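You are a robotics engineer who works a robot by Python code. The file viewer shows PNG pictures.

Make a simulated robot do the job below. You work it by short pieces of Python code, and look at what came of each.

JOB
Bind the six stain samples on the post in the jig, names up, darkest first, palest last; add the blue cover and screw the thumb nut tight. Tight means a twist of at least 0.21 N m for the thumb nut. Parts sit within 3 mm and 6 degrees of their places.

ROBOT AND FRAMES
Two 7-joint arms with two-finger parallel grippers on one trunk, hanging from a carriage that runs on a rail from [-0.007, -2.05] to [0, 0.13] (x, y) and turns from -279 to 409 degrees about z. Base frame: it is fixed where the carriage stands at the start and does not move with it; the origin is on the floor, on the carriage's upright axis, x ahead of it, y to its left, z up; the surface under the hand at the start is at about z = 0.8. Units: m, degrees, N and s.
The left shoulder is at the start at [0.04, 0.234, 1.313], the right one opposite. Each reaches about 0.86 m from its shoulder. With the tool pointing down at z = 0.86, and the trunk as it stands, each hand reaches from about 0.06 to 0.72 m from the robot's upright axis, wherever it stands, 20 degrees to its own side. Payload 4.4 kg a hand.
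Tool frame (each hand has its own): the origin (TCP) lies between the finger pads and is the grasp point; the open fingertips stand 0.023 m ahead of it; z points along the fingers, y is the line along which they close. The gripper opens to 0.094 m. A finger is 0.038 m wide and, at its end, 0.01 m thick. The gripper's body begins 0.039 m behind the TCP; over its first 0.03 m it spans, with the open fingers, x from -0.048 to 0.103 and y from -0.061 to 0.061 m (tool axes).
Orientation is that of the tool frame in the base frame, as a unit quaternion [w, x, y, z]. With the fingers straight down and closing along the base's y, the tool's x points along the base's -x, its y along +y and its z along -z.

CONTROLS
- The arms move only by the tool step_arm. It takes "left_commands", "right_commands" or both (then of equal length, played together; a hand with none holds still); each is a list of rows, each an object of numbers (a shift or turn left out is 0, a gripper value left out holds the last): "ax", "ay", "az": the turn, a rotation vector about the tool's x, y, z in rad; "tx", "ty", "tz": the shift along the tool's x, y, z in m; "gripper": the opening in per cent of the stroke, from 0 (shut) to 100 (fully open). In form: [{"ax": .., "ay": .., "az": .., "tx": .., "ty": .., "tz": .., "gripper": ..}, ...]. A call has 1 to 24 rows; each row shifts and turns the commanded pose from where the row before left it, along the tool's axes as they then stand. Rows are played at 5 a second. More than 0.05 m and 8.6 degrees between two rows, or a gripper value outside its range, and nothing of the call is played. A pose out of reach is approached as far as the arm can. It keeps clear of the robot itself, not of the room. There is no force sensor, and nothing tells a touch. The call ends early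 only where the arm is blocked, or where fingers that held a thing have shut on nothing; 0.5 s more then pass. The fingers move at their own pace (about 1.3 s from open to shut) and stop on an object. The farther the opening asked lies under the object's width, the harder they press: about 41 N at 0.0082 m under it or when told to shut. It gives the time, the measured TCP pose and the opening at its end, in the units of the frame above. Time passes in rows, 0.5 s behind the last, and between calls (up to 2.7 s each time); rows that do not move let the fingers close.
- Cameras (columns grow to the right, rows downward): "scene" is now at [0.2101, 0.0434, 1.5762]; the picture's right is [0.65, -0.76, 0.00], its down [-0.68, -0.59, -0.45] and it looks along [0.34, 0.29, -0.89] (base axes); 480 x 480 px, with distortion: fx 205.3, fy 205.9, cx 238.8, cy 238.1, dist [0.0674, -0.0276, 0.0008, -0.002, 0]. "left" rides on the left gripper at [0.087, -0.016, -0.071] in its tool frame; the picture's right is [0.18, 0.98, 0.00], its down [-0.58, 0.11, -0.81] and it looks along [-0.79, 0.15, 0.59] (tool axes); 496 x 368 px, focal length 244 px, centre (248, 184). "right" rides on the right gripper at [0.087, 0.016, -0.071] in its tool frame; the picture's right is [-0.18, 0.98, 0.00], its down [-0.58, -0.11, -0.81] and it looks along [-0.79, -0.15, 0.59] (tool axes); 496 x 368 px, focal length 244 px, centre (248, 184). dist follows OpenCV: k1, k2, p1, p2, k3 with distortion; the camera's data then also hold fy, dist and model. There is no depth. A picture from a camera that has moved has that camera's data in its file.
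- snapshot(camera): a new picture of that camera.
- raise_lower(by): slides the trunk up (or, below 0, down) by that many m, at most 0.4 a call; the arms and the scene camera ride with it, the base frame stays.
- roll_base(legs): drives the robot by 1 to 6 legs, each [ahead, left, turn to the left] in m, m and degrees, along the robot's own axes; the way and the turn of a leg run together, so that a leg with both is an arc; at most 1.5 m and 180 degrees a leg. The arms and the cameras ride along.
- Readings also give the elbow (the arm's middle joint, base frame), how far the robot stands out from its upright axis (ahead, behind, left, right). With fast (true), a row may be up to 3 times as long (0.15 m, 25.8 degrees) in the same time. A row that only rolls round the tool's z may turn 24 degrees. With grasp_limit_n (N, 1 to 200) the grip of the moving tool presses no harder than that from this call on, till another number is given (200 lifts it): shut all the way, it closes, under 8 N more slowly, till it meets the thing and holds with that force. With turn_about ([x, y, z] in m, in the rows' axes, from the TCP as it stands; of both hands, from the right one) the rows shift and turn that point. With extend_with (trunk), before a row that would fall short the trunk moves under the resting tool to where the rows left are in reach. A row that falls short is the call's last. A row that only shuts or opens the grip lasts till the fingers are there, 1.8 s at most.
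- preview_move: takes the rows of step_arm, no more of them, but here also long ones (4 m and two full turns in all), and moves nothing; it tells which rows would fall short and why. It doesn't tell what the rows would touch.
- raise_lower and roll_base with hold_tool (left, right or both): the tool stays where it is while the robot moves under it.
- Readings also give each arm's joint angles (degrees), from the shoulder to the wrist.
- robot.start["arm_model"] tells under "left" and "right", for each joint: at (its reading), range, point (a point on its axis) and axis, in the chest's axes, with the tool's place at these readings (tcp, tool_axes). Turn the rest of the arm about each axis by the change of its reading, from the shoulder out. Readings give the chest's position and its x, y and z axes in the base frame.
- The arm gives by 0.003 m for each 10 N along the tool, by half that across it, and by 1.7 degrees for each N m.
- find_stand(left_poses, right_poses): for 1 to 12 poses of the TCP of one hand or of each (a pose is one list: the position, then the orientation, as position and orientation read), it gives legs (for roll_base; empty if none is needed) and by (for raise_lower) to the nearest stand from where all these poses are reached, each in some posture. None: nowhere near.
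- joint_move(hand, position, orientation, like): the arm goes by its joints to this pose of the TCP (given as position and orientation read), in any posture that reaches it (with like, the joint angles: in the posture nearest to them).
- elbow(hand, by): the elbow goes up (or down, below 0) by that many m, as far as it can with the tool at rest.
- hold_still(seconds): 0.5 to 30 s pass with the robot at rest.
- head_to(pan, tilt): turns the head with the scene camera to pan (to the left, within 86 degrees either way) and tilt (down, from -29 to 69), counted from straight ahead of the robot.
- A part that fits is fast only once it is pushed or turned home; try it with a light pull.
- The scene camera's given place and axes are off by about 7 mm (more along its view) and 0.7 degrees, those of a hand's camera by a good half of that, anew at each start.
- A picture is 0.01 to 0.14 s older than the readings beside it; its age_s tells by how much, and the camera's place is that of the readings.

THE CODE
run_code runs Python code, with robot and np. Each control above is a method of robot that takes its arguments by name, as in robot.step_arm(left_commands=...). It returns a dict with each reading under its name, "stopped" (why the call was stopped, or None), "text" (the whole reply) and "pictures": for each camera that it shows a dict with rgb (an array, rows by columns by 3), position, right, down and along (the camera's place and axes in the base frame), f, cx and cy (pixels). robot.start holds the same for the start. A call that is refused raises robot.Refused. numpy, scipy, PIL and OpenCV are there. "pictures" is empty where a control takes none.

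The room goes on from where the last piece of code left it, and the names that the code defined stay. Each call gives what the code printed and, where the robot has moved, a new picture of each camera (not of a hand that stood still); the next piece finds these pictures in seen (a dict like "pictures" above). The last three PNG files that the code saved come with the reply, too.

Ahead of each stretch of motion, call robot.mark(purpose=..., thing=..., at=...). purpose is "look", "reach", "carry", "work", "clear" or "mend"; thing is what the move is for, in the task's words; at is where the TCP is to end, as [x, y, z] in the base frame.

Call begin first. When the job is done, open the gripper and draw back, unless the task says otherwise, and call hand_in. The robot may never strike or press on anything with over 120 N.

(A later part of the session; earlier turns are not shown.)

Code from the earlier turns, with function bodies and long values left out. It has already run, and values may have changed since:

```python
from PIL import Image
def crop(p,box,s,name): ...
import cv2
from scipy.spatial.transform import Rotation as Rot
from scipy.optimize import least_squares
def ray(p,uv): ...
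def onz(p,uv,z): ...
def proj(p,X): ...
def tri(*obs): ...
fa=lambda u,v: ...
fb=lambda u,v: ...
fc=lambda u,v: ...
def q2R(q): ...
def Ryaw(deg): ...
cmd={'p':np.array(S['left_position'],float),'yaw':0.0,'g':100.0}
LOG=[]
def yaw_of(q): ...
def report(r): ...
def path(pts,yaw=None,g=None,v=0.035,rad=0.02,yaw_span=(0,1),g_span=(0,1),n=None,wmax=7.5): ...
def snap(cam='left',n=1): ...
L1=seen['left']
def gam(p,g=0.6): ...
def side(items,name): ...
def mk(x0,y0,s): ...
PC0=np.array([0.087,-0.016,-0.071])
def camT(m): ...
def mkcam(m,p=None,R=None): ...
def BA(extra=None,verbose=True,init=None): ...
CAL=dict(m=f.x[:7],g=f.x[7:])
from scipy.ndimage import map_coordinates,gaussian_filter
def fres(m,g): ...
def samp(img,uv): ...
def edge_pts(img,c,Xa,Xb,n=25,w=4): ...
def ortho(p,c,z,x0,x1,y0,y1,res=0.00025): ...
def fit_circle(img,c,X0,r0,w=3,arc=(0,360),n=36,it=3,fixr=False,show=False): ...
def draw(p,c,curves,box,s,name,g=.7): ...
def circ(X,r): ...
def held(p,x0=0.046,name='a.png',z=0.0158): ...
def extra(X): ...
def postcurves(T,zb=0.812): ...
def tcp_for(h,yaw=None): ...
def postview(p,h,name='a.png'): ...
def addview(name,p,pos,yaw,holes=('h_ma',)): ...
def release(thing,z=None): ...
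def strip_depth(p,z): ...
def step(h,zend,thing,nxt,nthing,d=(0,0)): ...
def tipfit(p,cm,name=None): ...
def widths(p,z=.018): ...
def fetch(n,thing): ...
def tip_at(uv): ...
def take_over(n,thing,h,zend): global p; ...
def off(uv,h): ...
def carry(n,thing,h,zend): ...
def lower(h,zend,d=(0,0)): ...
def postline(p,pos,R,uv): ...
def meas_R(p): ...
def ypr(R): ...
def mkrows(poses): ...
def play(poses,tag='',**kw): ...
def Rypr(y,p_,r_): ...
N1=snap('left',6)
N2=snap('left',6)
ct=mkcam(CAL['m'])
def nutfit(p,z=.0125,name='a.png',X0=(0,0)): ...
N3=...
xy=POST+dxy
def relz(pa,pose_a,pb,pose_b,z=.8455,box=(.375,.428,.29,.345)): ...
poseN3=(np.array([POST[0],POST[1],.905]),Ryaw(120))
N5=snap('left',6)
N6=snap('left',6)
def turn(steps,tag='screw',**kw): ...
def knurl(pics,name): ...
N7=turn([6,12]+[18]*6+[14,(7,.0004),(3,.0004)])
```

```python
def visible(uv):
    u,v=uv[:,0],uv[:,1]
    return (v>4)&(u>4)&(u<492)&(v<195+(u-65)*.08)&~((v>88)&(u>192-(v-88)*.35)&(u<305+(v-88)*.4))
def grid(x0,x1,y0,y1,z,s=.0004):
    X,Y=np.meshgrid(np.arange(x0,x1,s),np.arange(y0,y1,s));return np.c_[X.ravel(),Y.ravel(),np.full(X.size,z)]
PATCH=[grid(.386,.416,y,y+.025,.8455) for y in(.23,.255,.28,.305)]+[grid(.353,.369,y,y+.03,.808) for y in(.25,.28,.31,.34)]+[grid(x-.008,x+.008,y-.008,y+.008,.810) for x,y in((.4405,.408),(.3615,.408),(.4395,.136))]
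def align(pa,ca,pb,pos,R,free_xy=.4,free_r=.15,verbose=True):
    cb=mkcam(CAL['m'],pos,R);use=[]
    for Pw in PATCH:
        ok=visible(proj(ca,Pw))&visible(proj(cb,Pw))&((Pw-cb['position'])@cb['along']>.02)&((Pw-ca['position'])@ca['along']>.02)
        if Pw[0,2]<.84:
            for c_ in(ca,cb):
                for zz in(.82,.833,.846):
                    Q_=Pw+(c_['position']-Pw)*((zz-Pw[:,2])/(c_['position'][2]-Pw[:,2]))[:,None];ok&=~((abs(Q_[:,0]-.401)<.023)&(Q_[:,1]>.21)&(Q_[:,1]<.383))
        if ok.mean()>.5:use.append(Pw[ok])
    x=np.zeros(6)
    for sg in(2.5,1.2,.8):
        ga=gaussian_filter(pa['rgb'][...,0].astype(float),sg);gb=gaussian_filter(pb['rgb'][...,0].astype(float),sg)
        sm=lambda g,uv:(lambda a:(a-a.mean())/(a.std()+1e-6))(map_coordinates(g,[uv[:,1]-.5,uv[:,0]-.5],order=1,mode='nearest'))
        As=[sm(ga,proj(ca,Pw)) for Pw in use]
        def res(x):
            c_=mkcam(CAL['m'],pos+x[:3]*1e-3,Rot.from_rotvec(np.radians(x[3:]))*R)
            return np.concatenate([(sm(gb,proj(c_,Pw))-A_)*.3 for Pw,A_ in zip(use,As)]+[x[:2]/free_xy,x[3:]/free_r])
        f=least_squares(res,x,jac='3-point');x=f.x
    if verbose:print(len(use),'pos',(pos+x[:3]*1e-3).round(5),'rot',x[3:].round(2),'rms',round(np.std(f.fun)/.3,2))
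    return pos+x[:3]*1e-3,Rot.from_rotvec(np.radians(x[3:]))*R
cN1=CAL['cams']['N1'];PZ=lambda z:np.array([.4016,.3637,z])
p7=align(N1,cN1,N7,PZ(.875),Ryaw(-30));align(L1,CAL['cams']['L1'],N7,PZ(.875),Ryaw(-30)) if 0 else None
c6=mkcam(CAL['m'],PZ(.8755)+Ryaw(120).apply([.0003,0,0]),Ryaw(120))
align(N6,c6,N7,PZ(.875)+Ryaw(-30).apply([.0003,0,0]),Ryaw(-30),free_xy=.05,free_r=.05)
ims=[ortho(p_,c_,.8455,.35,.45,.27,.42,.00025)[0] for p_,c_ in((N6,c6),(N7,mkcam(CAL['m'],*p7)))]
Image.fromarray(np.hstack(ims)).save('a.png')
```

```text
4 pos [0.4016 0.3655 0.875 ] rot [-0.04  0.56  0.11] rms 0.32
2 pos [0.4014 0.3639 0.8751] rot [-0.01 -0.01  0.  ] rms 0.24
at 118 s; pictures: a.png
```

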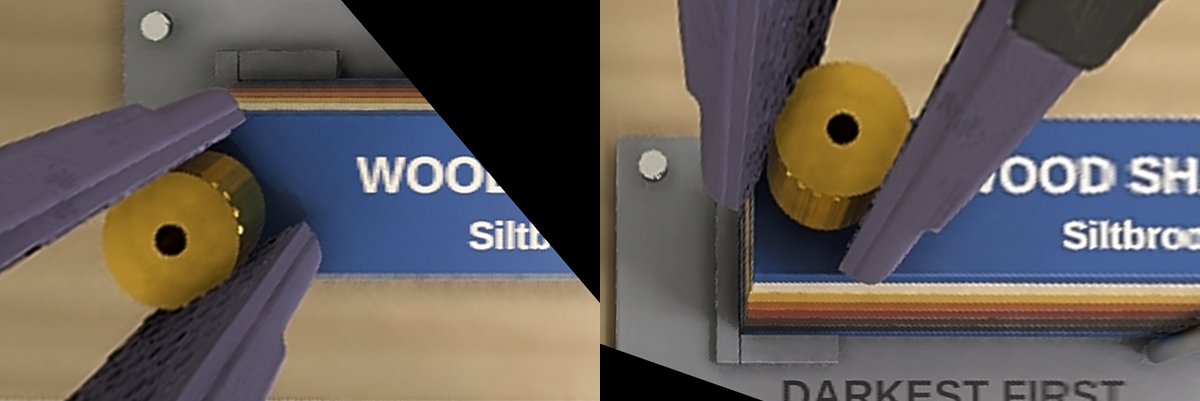

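```python
N8=turn([6,12]+[19]*7+[12,5])
nutfit(N8,z=.0119,name='a.png');knurl([N6,N7,N8],'b.png')
def pose_nut(z,y,hx=-.0003): return PZ(z)-Ryaw(y).apply([hx,0,0]),Ryaw(y)
align(N6,c6,N8,*pose_nut(.8745,cmd['yaw']),free_xy=.05,free_r=.05)
align(N6,c6,N8,*pose_nut(.8745,cmd['yaw']))
align(N1,cN1,N8,*pose_nut(.8745,cmd['yaw']));
```

```text
t 120.3 stopped None pos [0.4008 0.364  0.8757] cmd [0.402  0.3636 0.8732] ypr [162.05   0.     0.  ] cmdyaw -198.0 w 0.0256 j [36.3, 62.9, -68.8, 106.0, 59.4, -70.4, -153.9]
yaw lag -0.02 0.05 [161.98  -0.02   0.  ] ["left joints allow a turn about the tool's z of: [20.0, -360.0]"]
nut hole [-0.0003  0.      0.0119] 0.00326 rim [-0.0002 -0.      0.0119] 0.014 0.0002 by size [-0.0007  0.0001  0.0123]
2 pos [0.4019 0.3636 0.8742] rot [0.05 0.   0.07] rms 0.23
2 pos [0.4019 0.3636 0.8744] rot [0.15 0.04 0.24] rms 0.19
2 pos [0.4018 0.3647 0.8736] rot [0.06 0.03 0.09] rms 0.37
at 120 s; pictures: scene, left, a.png, b.png
```

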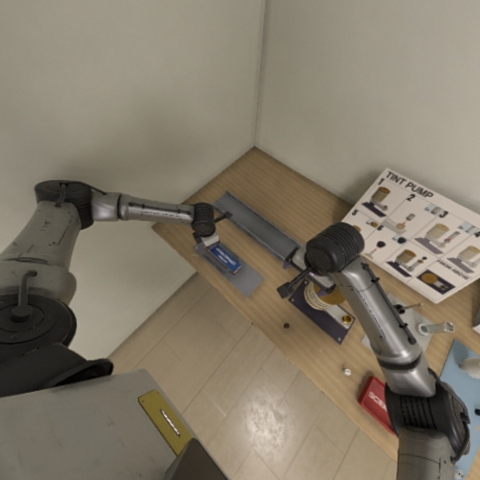

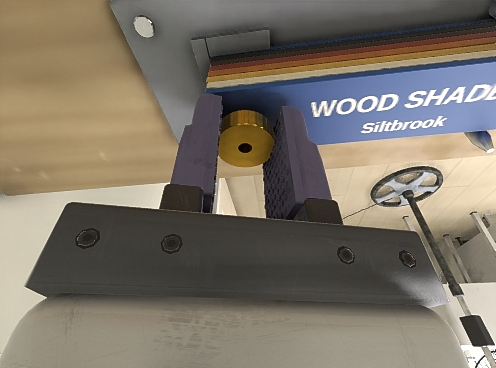

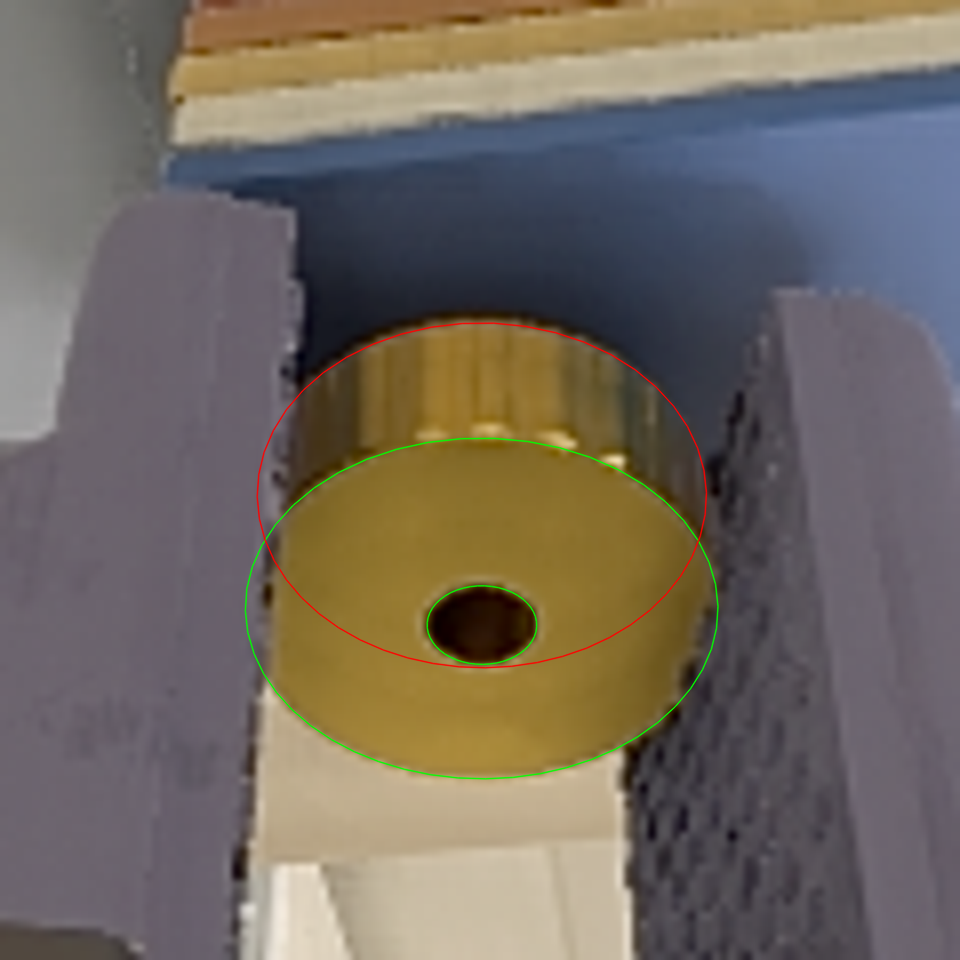

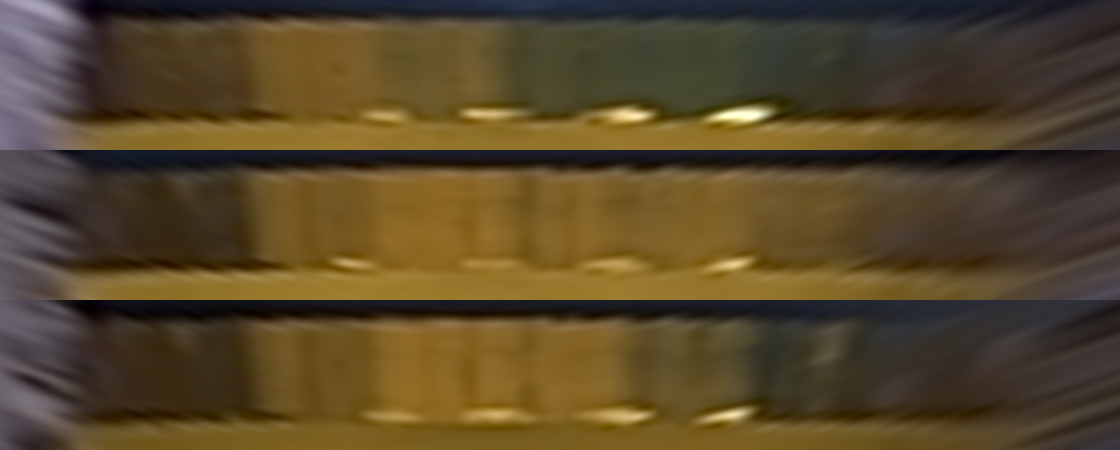

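```python
for n_,p_ in(('N5',N5),('N6',N6),('N7',N7),('N8',N8)):print(n_,p_['position']-meas_R(p_).apply(PC0))
def rewind(z,to=140.0,xy_=None):
    p=np.r_[cmd['p'][:2] if xy_ is None else xy_,z];y=cmd['yaw']
    robot.mark(purpose='reach',thing='thumb nut',at=[float(v) for v in p])
    ps=[(p,y,None),(p,y,42)]
    tot=to-y;n=int(np.ceil((tot-46)/23.5));st=[7,16]+[(tot-46)/n]*n+[16,7]
    for a in st:y+=a;ps.append((p,y,None))
    ps+=[(p,y,None),(p,y,0)]
    return play(ps,'rewind',grasp_limit_n=24)
r=rewind(0.8742,xy_=np.array([0.4017,0.3634]))
N9=snap('left',6);print(ypr(meas_R(N9)))
P9=align(N6,c6,N9,cmd['p'],Ryaw(140));P9b=align(N8,mkcam(CAL['m'],*pose_nut(.8743,-198)),N9,cmd['p'],Ryaw(140))
Xh=nutfit(N9,z=.0119,name='a.png');uvh=proj(ct,Xh)
def nut_top(c,uv):
    o,d=ray(c,uv);t=((PZ(0)-o)[:2]@d[:2])/(d[:2]@d[:2]);return o+t*d
print('nut top now',nut_top(mkcam(CAL['m'],*P9),uvh),'at start',nut_top(c6,proj(ct,[-.0003,0,.0119])))
knurl([N8,N9],'b.png')
```

```text
N5 [0.4021 0.3641 0.8749]
N6 [0.4017 0.3656 0.8747]
N7 [0.4027 0.3622 0.8746]
N8 [0.4027 0.3641 0.8732]
t 126.0 stopped None pos [0.4022 0.3635 0.874 ] cmd [0.4017 0.3634 0.8742] ypr [140.01   0.     0.  ] cmdyaw 140.0 w 0.0271 j [3.0, 35.8, -11.0, 105.9, 36.3, -99.4, 158.3]
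[139.91  -0.05   0.07]
2 pos [0.4016 0.3633 0.8732] rot [0.08 0.07 0.21] rms 0.14
4 pos [0.4018 0.3634 0.8734] rot [-0.18  0.1  -0.08] rms 0.15
nut hole [-0.0012  0.0001  0.0119] 0.00324 rim [-0.0011  0.0002  0.0119] 0.01422 0.0002 by size [-0.0003 -0.      0.0111]
nut top now [0.4015 0.3635 0.8623] at start [0.4016 0.3637 0.8636]
at 126 s; pictures: scene, left, a.png, b.png
```

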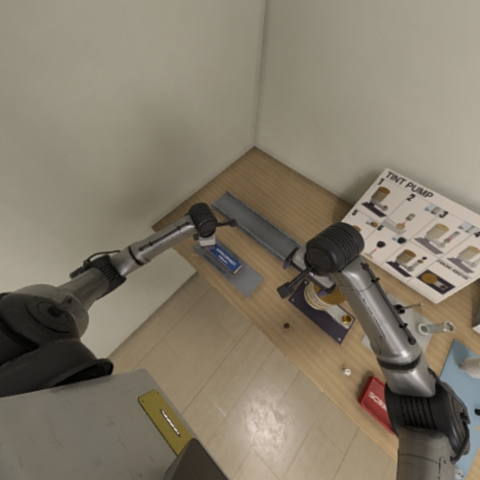

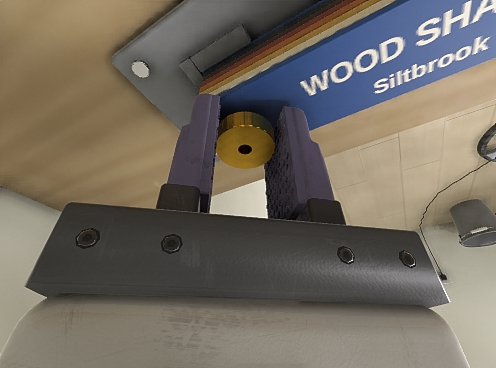

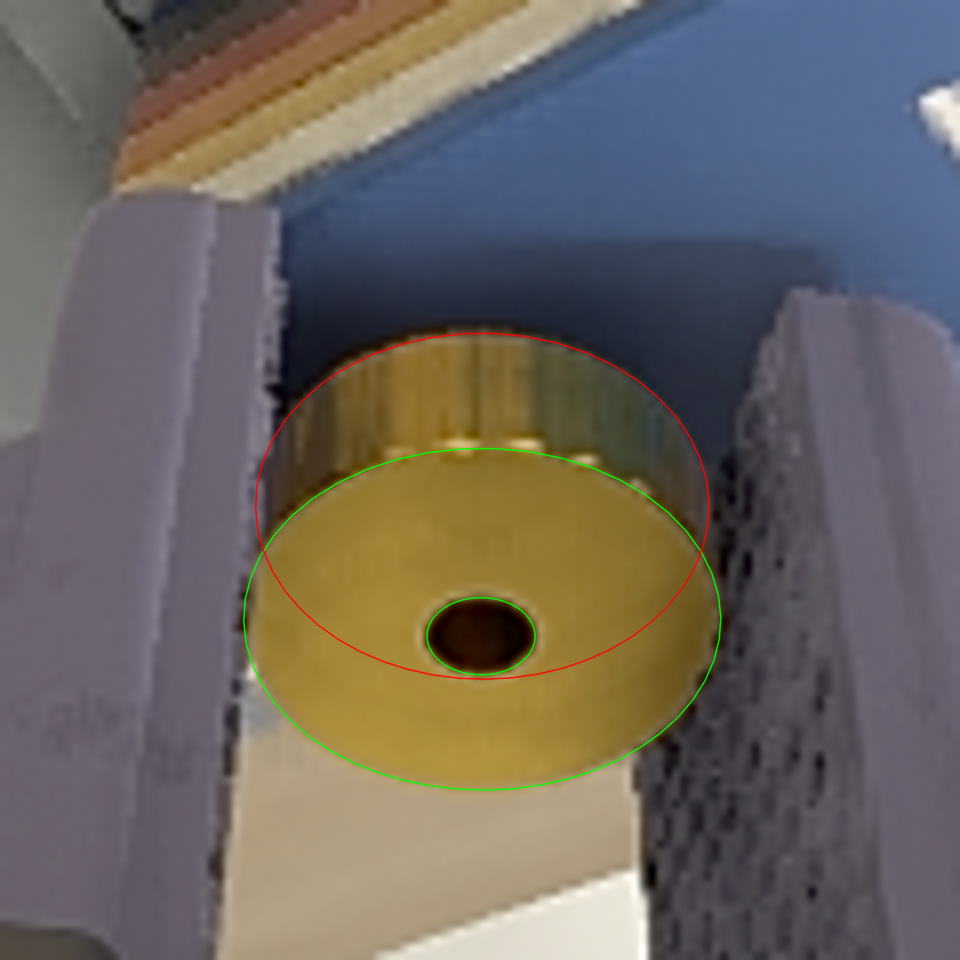

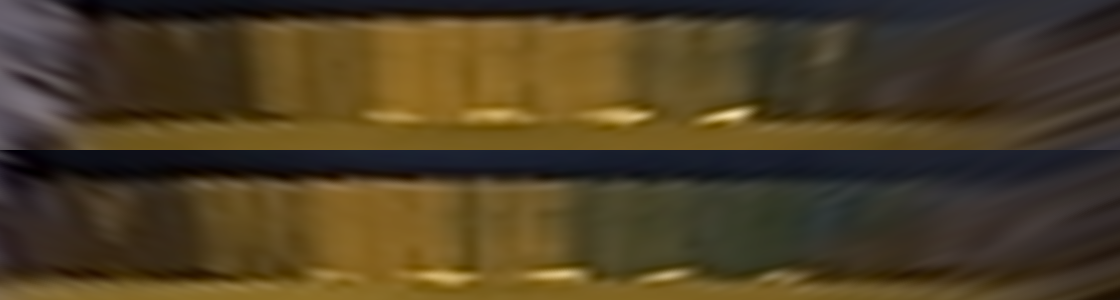

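```python
robot.mark(purpose='work',thing='thumb nut',at=[0.4016,0.3637,0.8725])
def lag(pic): return (ypr(meas_R(pic))[0]-cmd['yaw']+180)%360-180
N10=turn([(7,.0004),14]+[20]*7+[13,(6,.0004)])
nutfit(N10,z=.0111,name=None)
if lag(N10)<.3:
    N11=turn([(7,.0003),14]+[19.5]*6+[13,(6,.0004)])
    Xh=nutfit(N11,z=.0111,name='a.png');knurl([N9,N10,N11],'b.png')
    P11=align(N8,mkcam(CAL['m'],*pose_nut(.8742,-198)),N11,*pose_nut(.872,cmd['yaw']));print('nut top',nut_top(mkcam(CAL['m'],*P11),proj(ct,Xh)))
```

```text
t 128.6 stopped None pos [0.4026 0.3637 0.8735] cmd [0.4017 0.3634 0.8734] ypr [-39.73  -0.07   0.15] cmdyaw -40.0 w 0.027 j [21.0, 58.0, -47.5, 105.9, 54.5, -78.8, -1.5]
yaw lag 0.25 0.27 [-39.75   0.03  -0.05] ["left joints allow a turn about the tool's z of: [180.0, -250.0]"]
nut hole [-0.0004 -0.      0.0111] 0.0032 rim [-0.0003  0.      0.0111] 0.01402 0.0002 by size [-0.0006  0.      0.0114]
t 130.9 stopped None pos [0.4032 0.3646 0.8724] cmd [0.4017 0.3634 0.8727] ypr [163.2    0.02   0.11] cmdyaw -197.0 w 0.027 j [36.7, 62.8, -69.4, 105.7, 59.6, -70.1, -152.9]
yaw lag 0.18 0.2 [163.18  -0.02   0.09] ["left joints allow a turn about the tool's z of: [20.0, -360.0]"]
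nut hole [-0.0004 -0.      0.0111] 0.00321 rim [-0.0002  0.      0.0111] 0.01406 0.00019 by size [-0.0004 -0.      0.0112]
4 pos [0.4021 0.3635 0.8721] rot [-0.17  0.08  0.17] rms 0.11
nut top [0.4016 0.3636 0.8609]
at 131 s; pictures: scene, left, a.png, b.png
```

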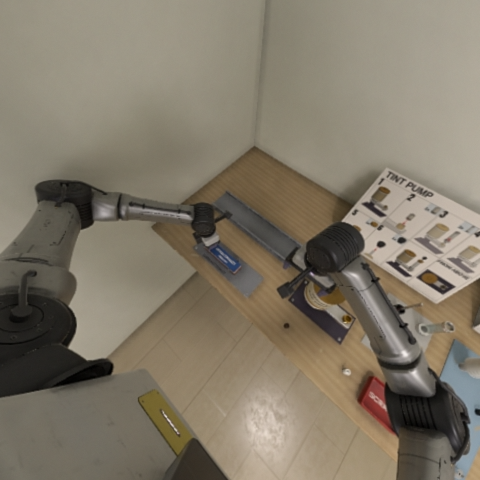

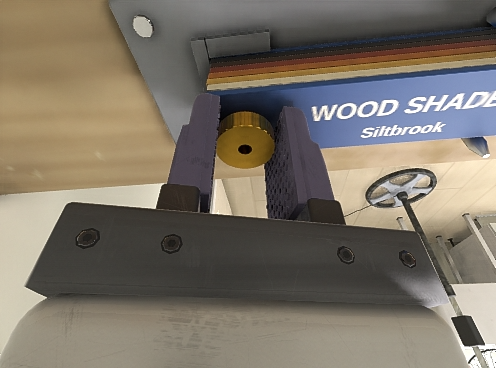

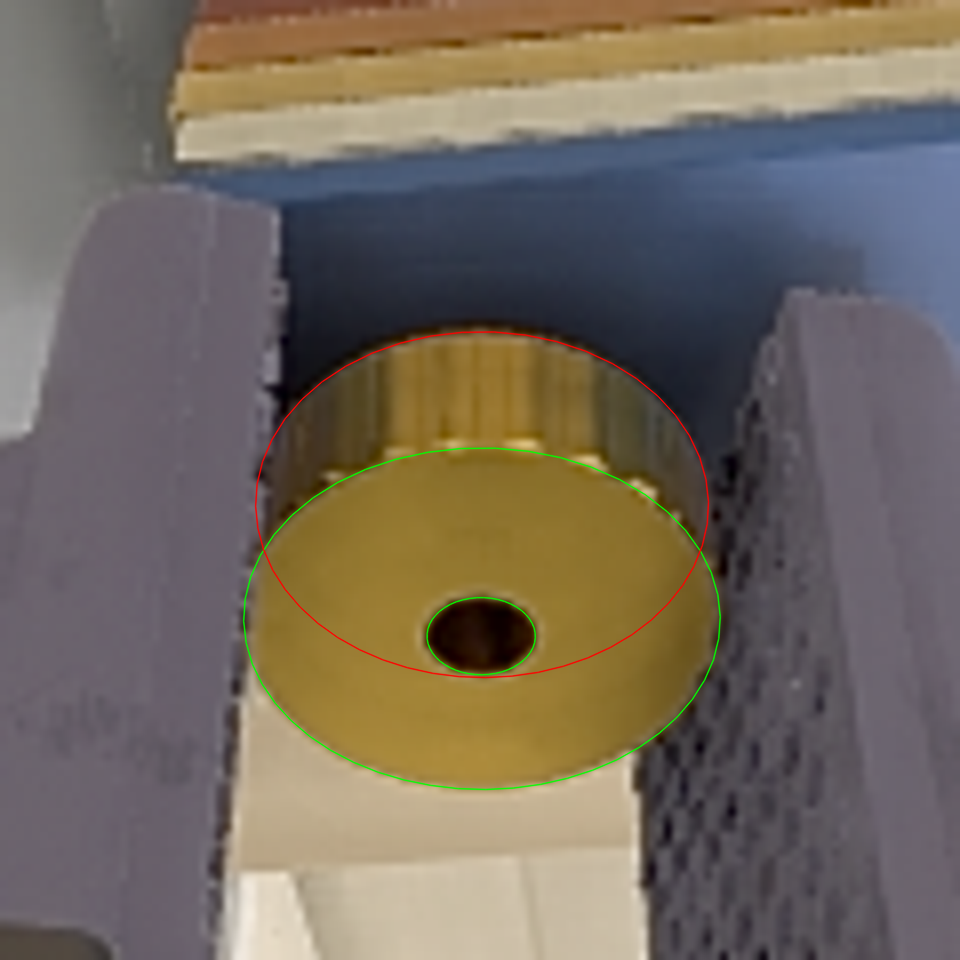

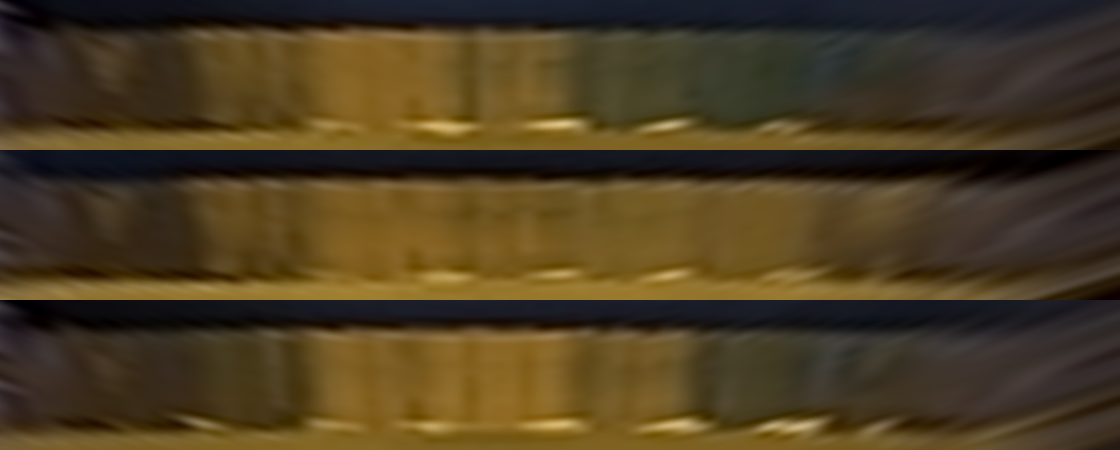

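```python
r=rewind(0.8732,to=141.0,xy_=np.array([0.4015,0.3633]))
N12=snap('left',6);print(ypr(meas_R(N12)));Xh=nutfit(N12,z=.0116,name=None)
P12=align(N9,mkcam(CAL['m'],*P9),N12,cmd['p'],Ryaw(141));print('nut top',nut_top(mkcam(CAL['m'],*P12),proj(ct,Xh)))
robot.mark(purpose='work',thing='thumb nut',at=[0.4016,0.3637,0.8715])
N13=turn([(7,.0003),14]+[19]*6+[12,(5,.0003)])
Xh=nutfit(N13,z=.0116,name='a.png');knurl([N11,N12,N13],'b.png')
```

```text
t 136.5 stopped None pos [0.4031 0.3649 0.8726] cmd [0.4015 0.3633 0.8732] ypr [141.21   0.18   0.18] cmdyaw 141.0 w 0.0256 j [3.1, 36.4, -11.6, 105.7, 37.0, -98.8, 159.9]
[141.2    0.17   0.16]
nut hole [-0.0006  0.      0.0116] 0.00326 rim [-0.0005  0.0001  0.0116] 0.01408 0.00021 by size [-0.0006  0.      0.0116]
4 pos [0.4019 0.3633 0.8726] rot [ 0.15 -0.08  0.26] rms 0.1
nut top [0.4016 0.3637 0.8612]
t 138.9 stopped None pos [0.4027 0.3645 0.8721] cmd [0.4015 0.3633 0.8726] ypr [-11.02   0.24   0.09] cmdyaw -11.0 w 0.0255 j [18.2, 56.4, -43.3, 105.7, 53.2, -80.9, 25.8]
yaw lag -0.02 -0.02 [-11.02   0.06   0.15] ["left joints allow a turn about the tool's z of: [210.0, -220.0]"]
nut hole [-0.0006  0.      0.0116] 0.00328 rim [-0.0005 -0.      0.0116] 0.01409 0.0002 by size [-0.0005 -0.      0.0115]
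at 139 s; pictures: scene, left, a.png, b.png
```

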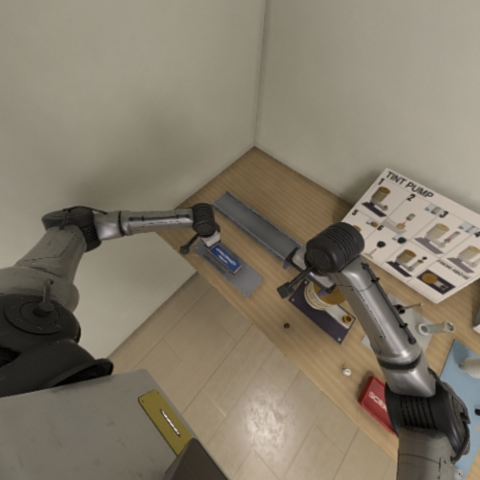

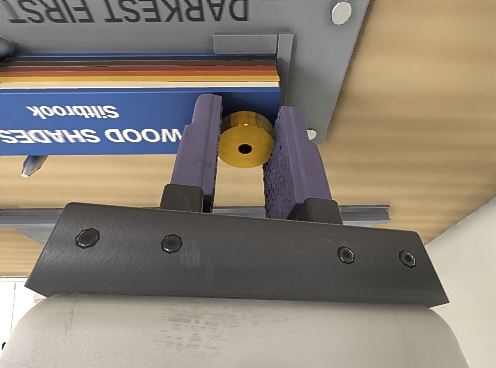

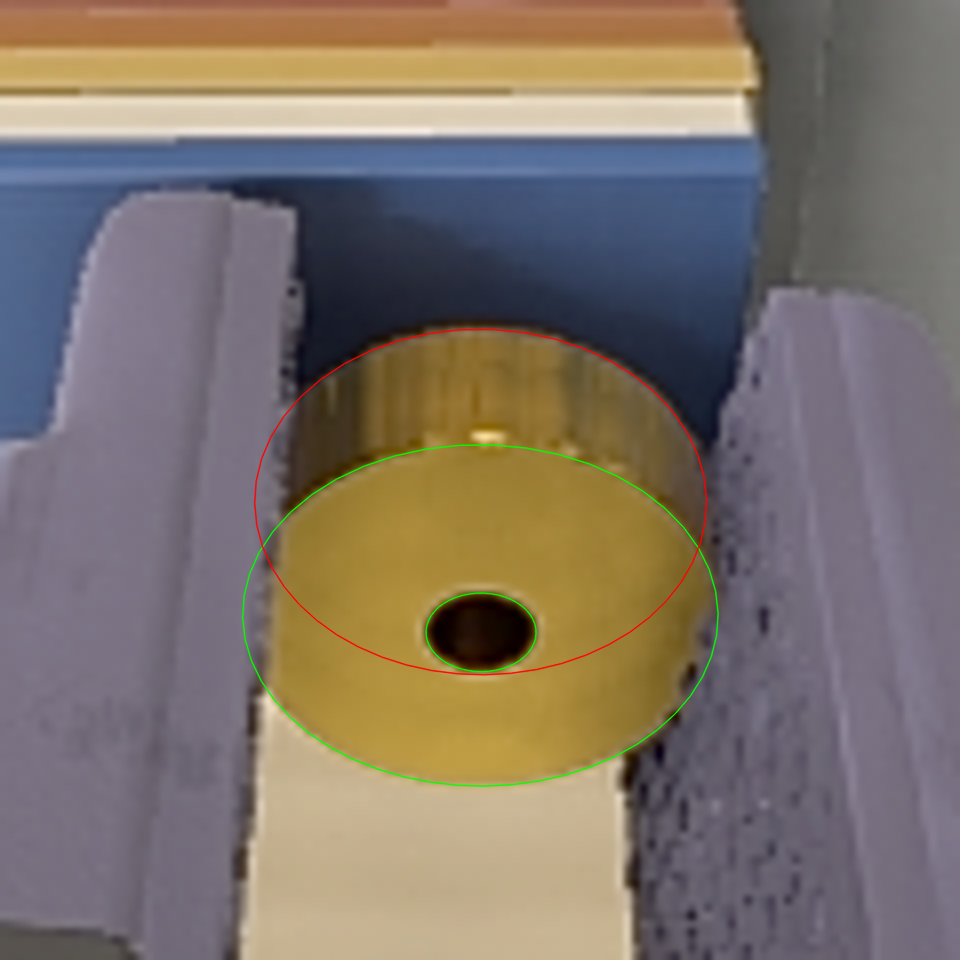

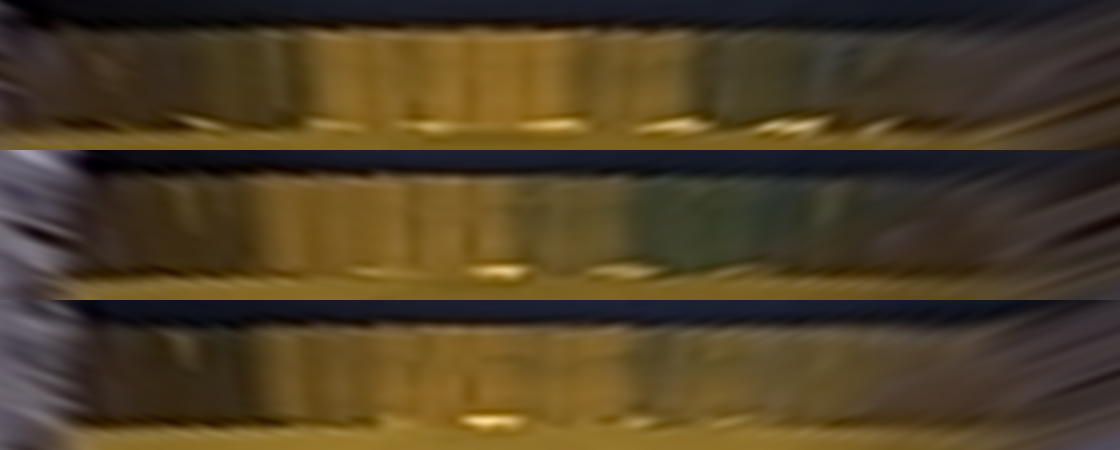

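```python
pics=[N13]
for i in range(7):
    pic=turn([(8,.0001),10,8]);pics.append(pic);r=LOG[-1]['r']
    if lag(pic)>.4 or r['left_grip_width']>.0258 or r['stopped']:break
Xh=nutfit(pic,z=.0116,name='a.png');knurl(pics[-4:],'b.png')
```

```text
t 139.8 stopped None pos [0.4019 0.3642 0.8726] cmd [0.4015 0.3633 0.8725] ypr [-36.98   0.15   0.07] cmdyaw -37.0 w 0.0255 j [21.0, 58.0, -47.7, 105.9, 54.3, -78.8, 1.4]
yaw lag -0.05 0.02 [-37.05   0.13   0.09] ["left joints allow a turn about the tool's z of: [180.0, -240.0]"]
t 140.7 stopped None pos [0.4019 0.3642 0.8725] cmd [0.4015 0.3633 0.8724] ypr [-62.83   0.06   0.1 ] cmdyaw -63.0 w 0.0255 j [23.8, 59.2, -51.8, 105.9, 55.4, -77.0, -23.1]
yaw lag 0.08 0.17 [-62.92   0.09   0.04] ["left joints allow a turn about the tool's z of: [150.0, -270.0]"]
t 141.7 stopped None pos [0.4019 0.3642 0.8724] cmd [0.4015 0.3633 0.8723] ypr [-88.7    0.08   0.08] cmdyaw -89.0 w 0.0255 j [26.5, 60.2, -55.6, 105.9, 56.3, -75.3, -48.0]
yaw lag 0.14 0.3 [-88.86   0.17   0.15] ["left joints allow a turn about the tool's z of: [130.0, -300.0]"]
t 142.6 stopped None pos [0.4016 0.3639 0.8739] cmd [0.4015 0.3633 0.8722] ypr [-114.91    0.      0.  ] cmdyaw -115.0 w 0.0255 j [29.2, 61.0, -59.3, 105.7, 57.3, -73.9, -73.2]
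yaw lag 0.08 0.09 [-114.92    0.04    0.  ] ["left joints allow a turn about the tool's z of: [100.0, -320.0]"]
t 143.6 stopped None pos [0.4014 0.364  0.8738] cmd [0.4015 0.3633 0.8721] ypr [-141.1     0.11    0.04] cmdyaw -141.0 w 0.0255 j [31.7, 61.8, -62.8, 105.8, 58.0, -72.3, -98.5]
yaw lag -0.19 -0.1 [-141.19    0.17    0.16] ["left joints allow a turn about the tool's z of: [80.0, -350.0]"]
t 144.5 stopped None pos [0.4014 0.3641 0.8737] cmd [0.4015 0.3633 0.872 ] ypr [-167.03    0.1     0.13] cmdyaw -167.0 w 0.0255 j [34.2, 62.3, -66.2, 105.8, 58.8, -71.0, -123.7]
yaw lag -0.12 -0.03 [-167.12    0.19    0.08] ["left joints allow a turn about the tool's z of: [50.0, -360.0]"]
t 145.4 stopped None pos [0.4014 0.3641 0.8736] cmd [0.4015 0.3633 0.8719] ypr [166.9    0.13   0.1 ] cmdyaw -193.0 w 0.0255 j [36.6, 62.8, -69.4, 105.7, 59.5, -69.8, -149.1]
yaw lag -0.08 -0.1 [166.92   0.18   0.04] ["left joints allow a turn about the tool's z of: [20.0, -360.0]"]
nut hole [-0.0006  0.      0.0116] 0.00329 rim [-0.0005  0.      0.0116] 0.01405 0.00021 by size [-0.0007  0.      0.0117]
at 145 s; pictures: scene, left, a.png, b.png
```

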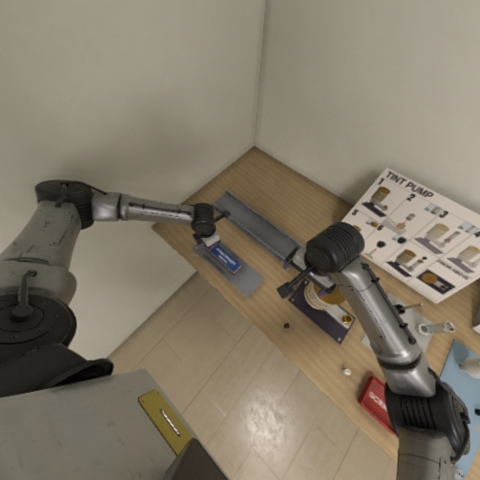

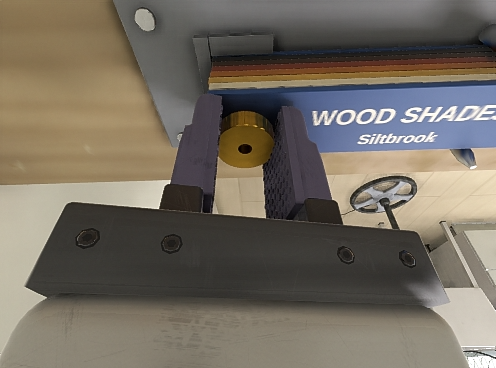

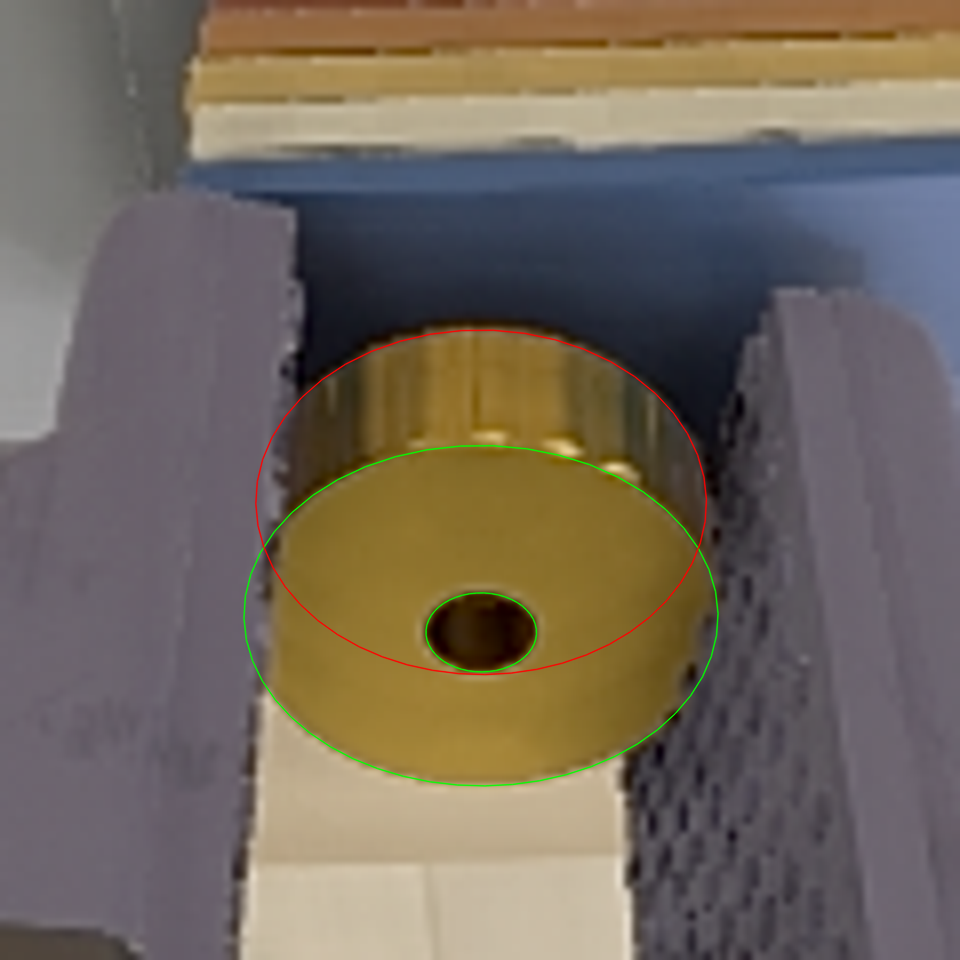

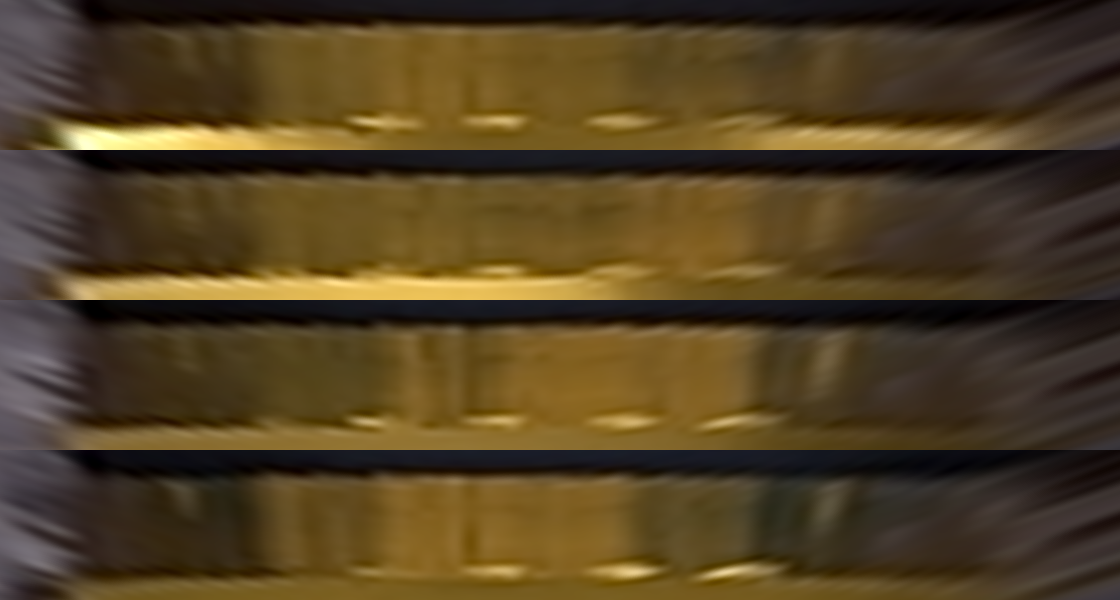

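```python
N14=pic
P14=align(N8,mkcam(CAL['m'],*pose_nut(.8742,-198)),N14,*pose_nut(.8715,cmd['yaw']));print('nut top',nut_top(mkcam(CAL['m'],*P14),proj(ct,Xh)))
P14b=align(N11,mkcam(CAL['m'],*P11),N14,*pose_nut(.8715,cmd['yaw']));print('nut top',nut_top(mkcam(CAL['m'],*P14b),proj(ct,Xh)))
c=mkcam(CAL['m'],*P14)
draw(N14,c,[([[.4213,.379,z],[.4208,.26,z]],(0,255,0)) for z in(.808,.812,.8415,.8455)]+[([[.3813,.379,.8455],[.3808,.26,.8455]],(0,255,0))],(190,20,400,170),6,'a.png');
```

```text
4 pos [0.402  0.3635 0.8714] rot [-0.23  0.03 -0.04] rms 0.12
nut top [0.4016 0.3636 0.86  ]
4 pos [0.402  0.3635 0.8715] rot [-0.16 -0.02 -0.09] rms 0.1
nut top [0.4016 0.3636 0.86  ]
at 145 s; pictures: a.png
```

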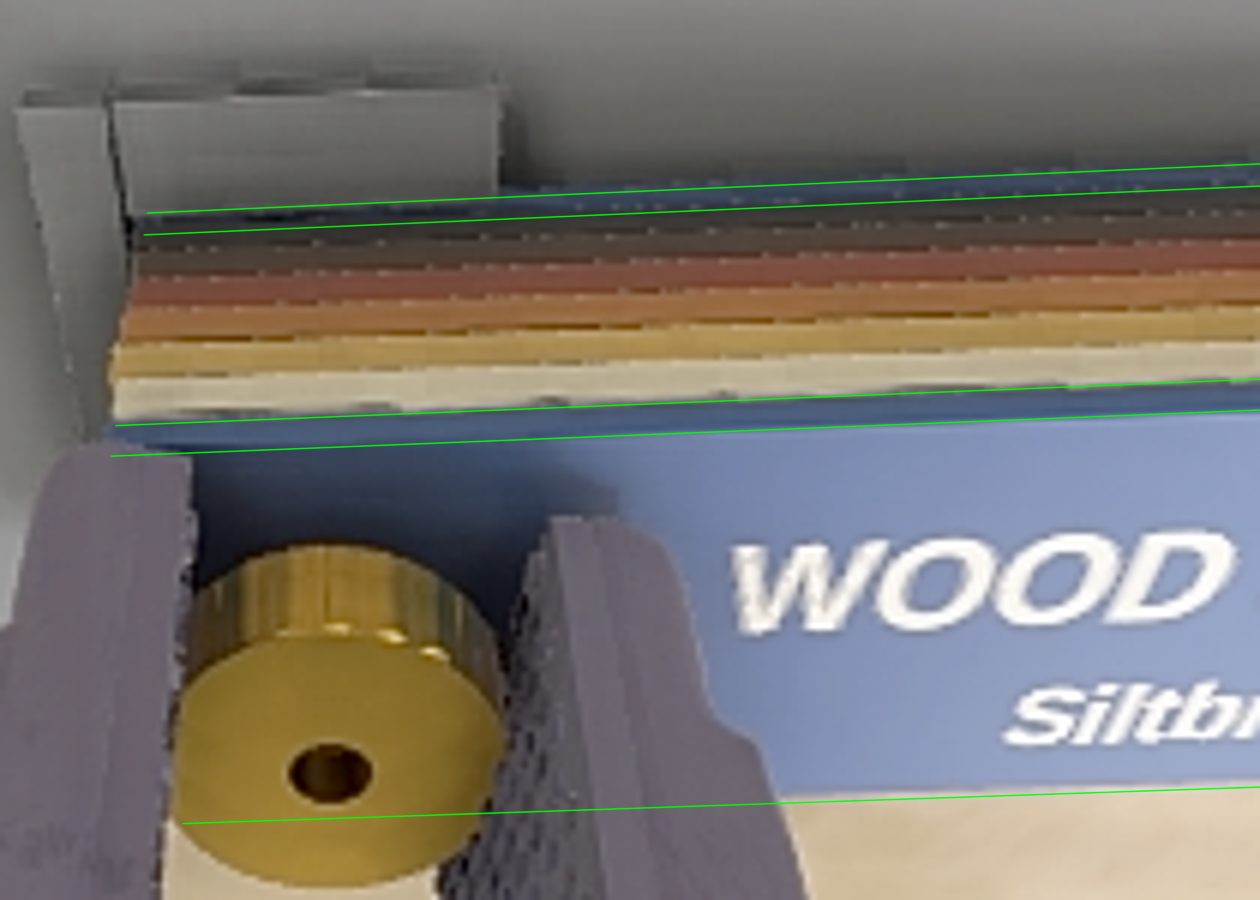

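```python
r=rewind(0.8719,to=77.0,xy_=np.array([0.4014,0.3632]))
N15=snap('left',6);print(ypr(meas_R(N15)));Xh=nutfit(N15,z=.0116,name=None);w0=r['left_grip_width']
robot.mark(purpose='work',thing='thumb nut',at=[0.4016,0.3637,0.871])
pics=[N15]
for i in range(8):
    pic=turn([(8,.00012),17,8]);pics.append(pic);r=LOG[-1]['r']
    if lag(pic)>.38 or abs(r['left_grip_width']-w0)>.00025 or r['stopped']:break
Xh=nutfit(pic,z=.0116,name='a.png');knurl(pics[-5:],'b.png')
```

```text
t 150.4 stopped None pos [0.4015 0.3628 0.8706] cmd [0.4014 0.3632 0.8719] ypr [76.93  0.14 -0.18] cmdyaw 77.0 w 0.0255 j [8.4, 48.1, -26.6, 105.8, 46.4, -89.2, 106.4]
[76.95  0.06 -0.13]
nut hole [-0.0023  0.0001  0.0116] 0.00324 rim [-0.0021  0.0001  0.0116] 0.01415 0.00023 by size [-0.0018  0.0001  0.0111]
t 151.4 stopped None pos [0.4006 0.3651 0.8715] cmd [0.4014 0.3632 0.8718] ypr [44.31  0.15 -0.06] cmdyaw 44.0 w 0.0255 j [11.9, 52.0, -33.2, 105.7, 49.6, -85.5, 76.8]
yaw lag 0.11 0.31 [44.11  0.05 -0.2 ] ["left joints allow a turn about the tool's z of: [260.0, -160.0]"]
t 152.4 stopped None pos [0.4005 0.3652 0.8715] cmd [0.4014 0.3632 0.8717] ypr [10.91  0.23  0.02] cmdyaw 11.0 w 0.0255 j [15.8, 54.8, -39.6, 105.5, 52.1, -82.4, 46.1]
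yaw lag -0.17 -0.09 [10.83  0.23 -0.09] ["left joints allow a turn about the tool's z of: [230.0, -200.0]"]
t 153.3 stopped None pos [0.4004 0.3655 0.8714] cmd [0.4014 0.3632 0.8715] ypr [-21.9   -0.02  -0.11] cmdyaw -22.0 w 0.0255 j [19.3, 57.2, -45.4, 105.6, 53.9, -79.5, 15.5]
yaw lag -0.02 0.1 [-22.02   0.1   -0.11] ["left joints allow a turn about the tool's z of: [200.0, -230.0]"]
t 154.3 stopped None pos [0.4007 0.3654 0.8714] cmd [0.4014 0.3632 0.8714] ypr [-55.03   0.     0.  ] cmdyaw -55.0 w 0.0255 j [22.9, 59.0, -50.8, 105.7, 55.3, -77.2, -15.9]
yaw lag -0.22 -0.03 [-55.22   0.06  -0.12] ["left joints allow a turn about the tool's z of: [160.0, -260.0]"]
t 155.3 stopped None pos [0.4012 0.3655 0.8713] cmd [0.4014 0.3632 0.8713] ypr [-87.89   0.08  -0.08] cmdyaw -88.0 w 0.0255 j [26.4, 60.2, -55.7, 105.6, 56.5, -75.2, -47.4]
yaw lag 0.02 0.11 [-87.98   0.12  -0.09] ["left joints allow a turn about the tool's z of: [130.0, -290.0]"]
t 156.2 stopped None pos [0.4008 0.3653 0.8712] cmd [0.4014 0.3632 0.8712] ypr [-121.02    0.16   -0.04] cmdyaw -121.0 w 0.0255 j [29.8, 61.1, -60.4, 105.6, 57.3, -73.4, -79.0]
yaw lag -0.12 -0.02 [-121.12    0.13   -0.13] ["left joints allow a turn about the tool's z of: [100.0, -330.0]"]
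t 157.1 stopped None pos [0.4012 0.365  0.871 ] cmd [0.4014 0.3632 0.8711] ypr [-153.99    0.14   -0.09] cmdyaw -154.0 w 0.0255 j [33.0, 61.9, -64.8, 105.6, 58.3, -71.7, -110.9]
yaw lag 0.11 0.01 [-153.89    0.09   -0.02] ["left joints allow a turn about the tool's z of: [60.0, -360.0]"]
t 158.0 stopped None pos [0.4019 0.3635 0.8711] cmd [0.4014 0.3632 0.8709] ypr [172.78  -0.01  -0.11] cmdyaw -187.0 w 0.0255 j [36.1, 62.5, -69.0, 105.6, 59.1, -70.1, -143.1]
yaw lag -0.24 -0.22 [172.76   0.04  -0.17] ["left joints allow a turn about the tool's z of: [30.0, -360.0]"]
nut hole [-0.0022  0.0001  0.0116] 0.00326 rim [-0.0021  0.0001  0.0116] 0.01408 0.00019 by size [-0.0022  0.0001  0.0116]
at 158 s; pictures: scene, left, a.png, b.png
```

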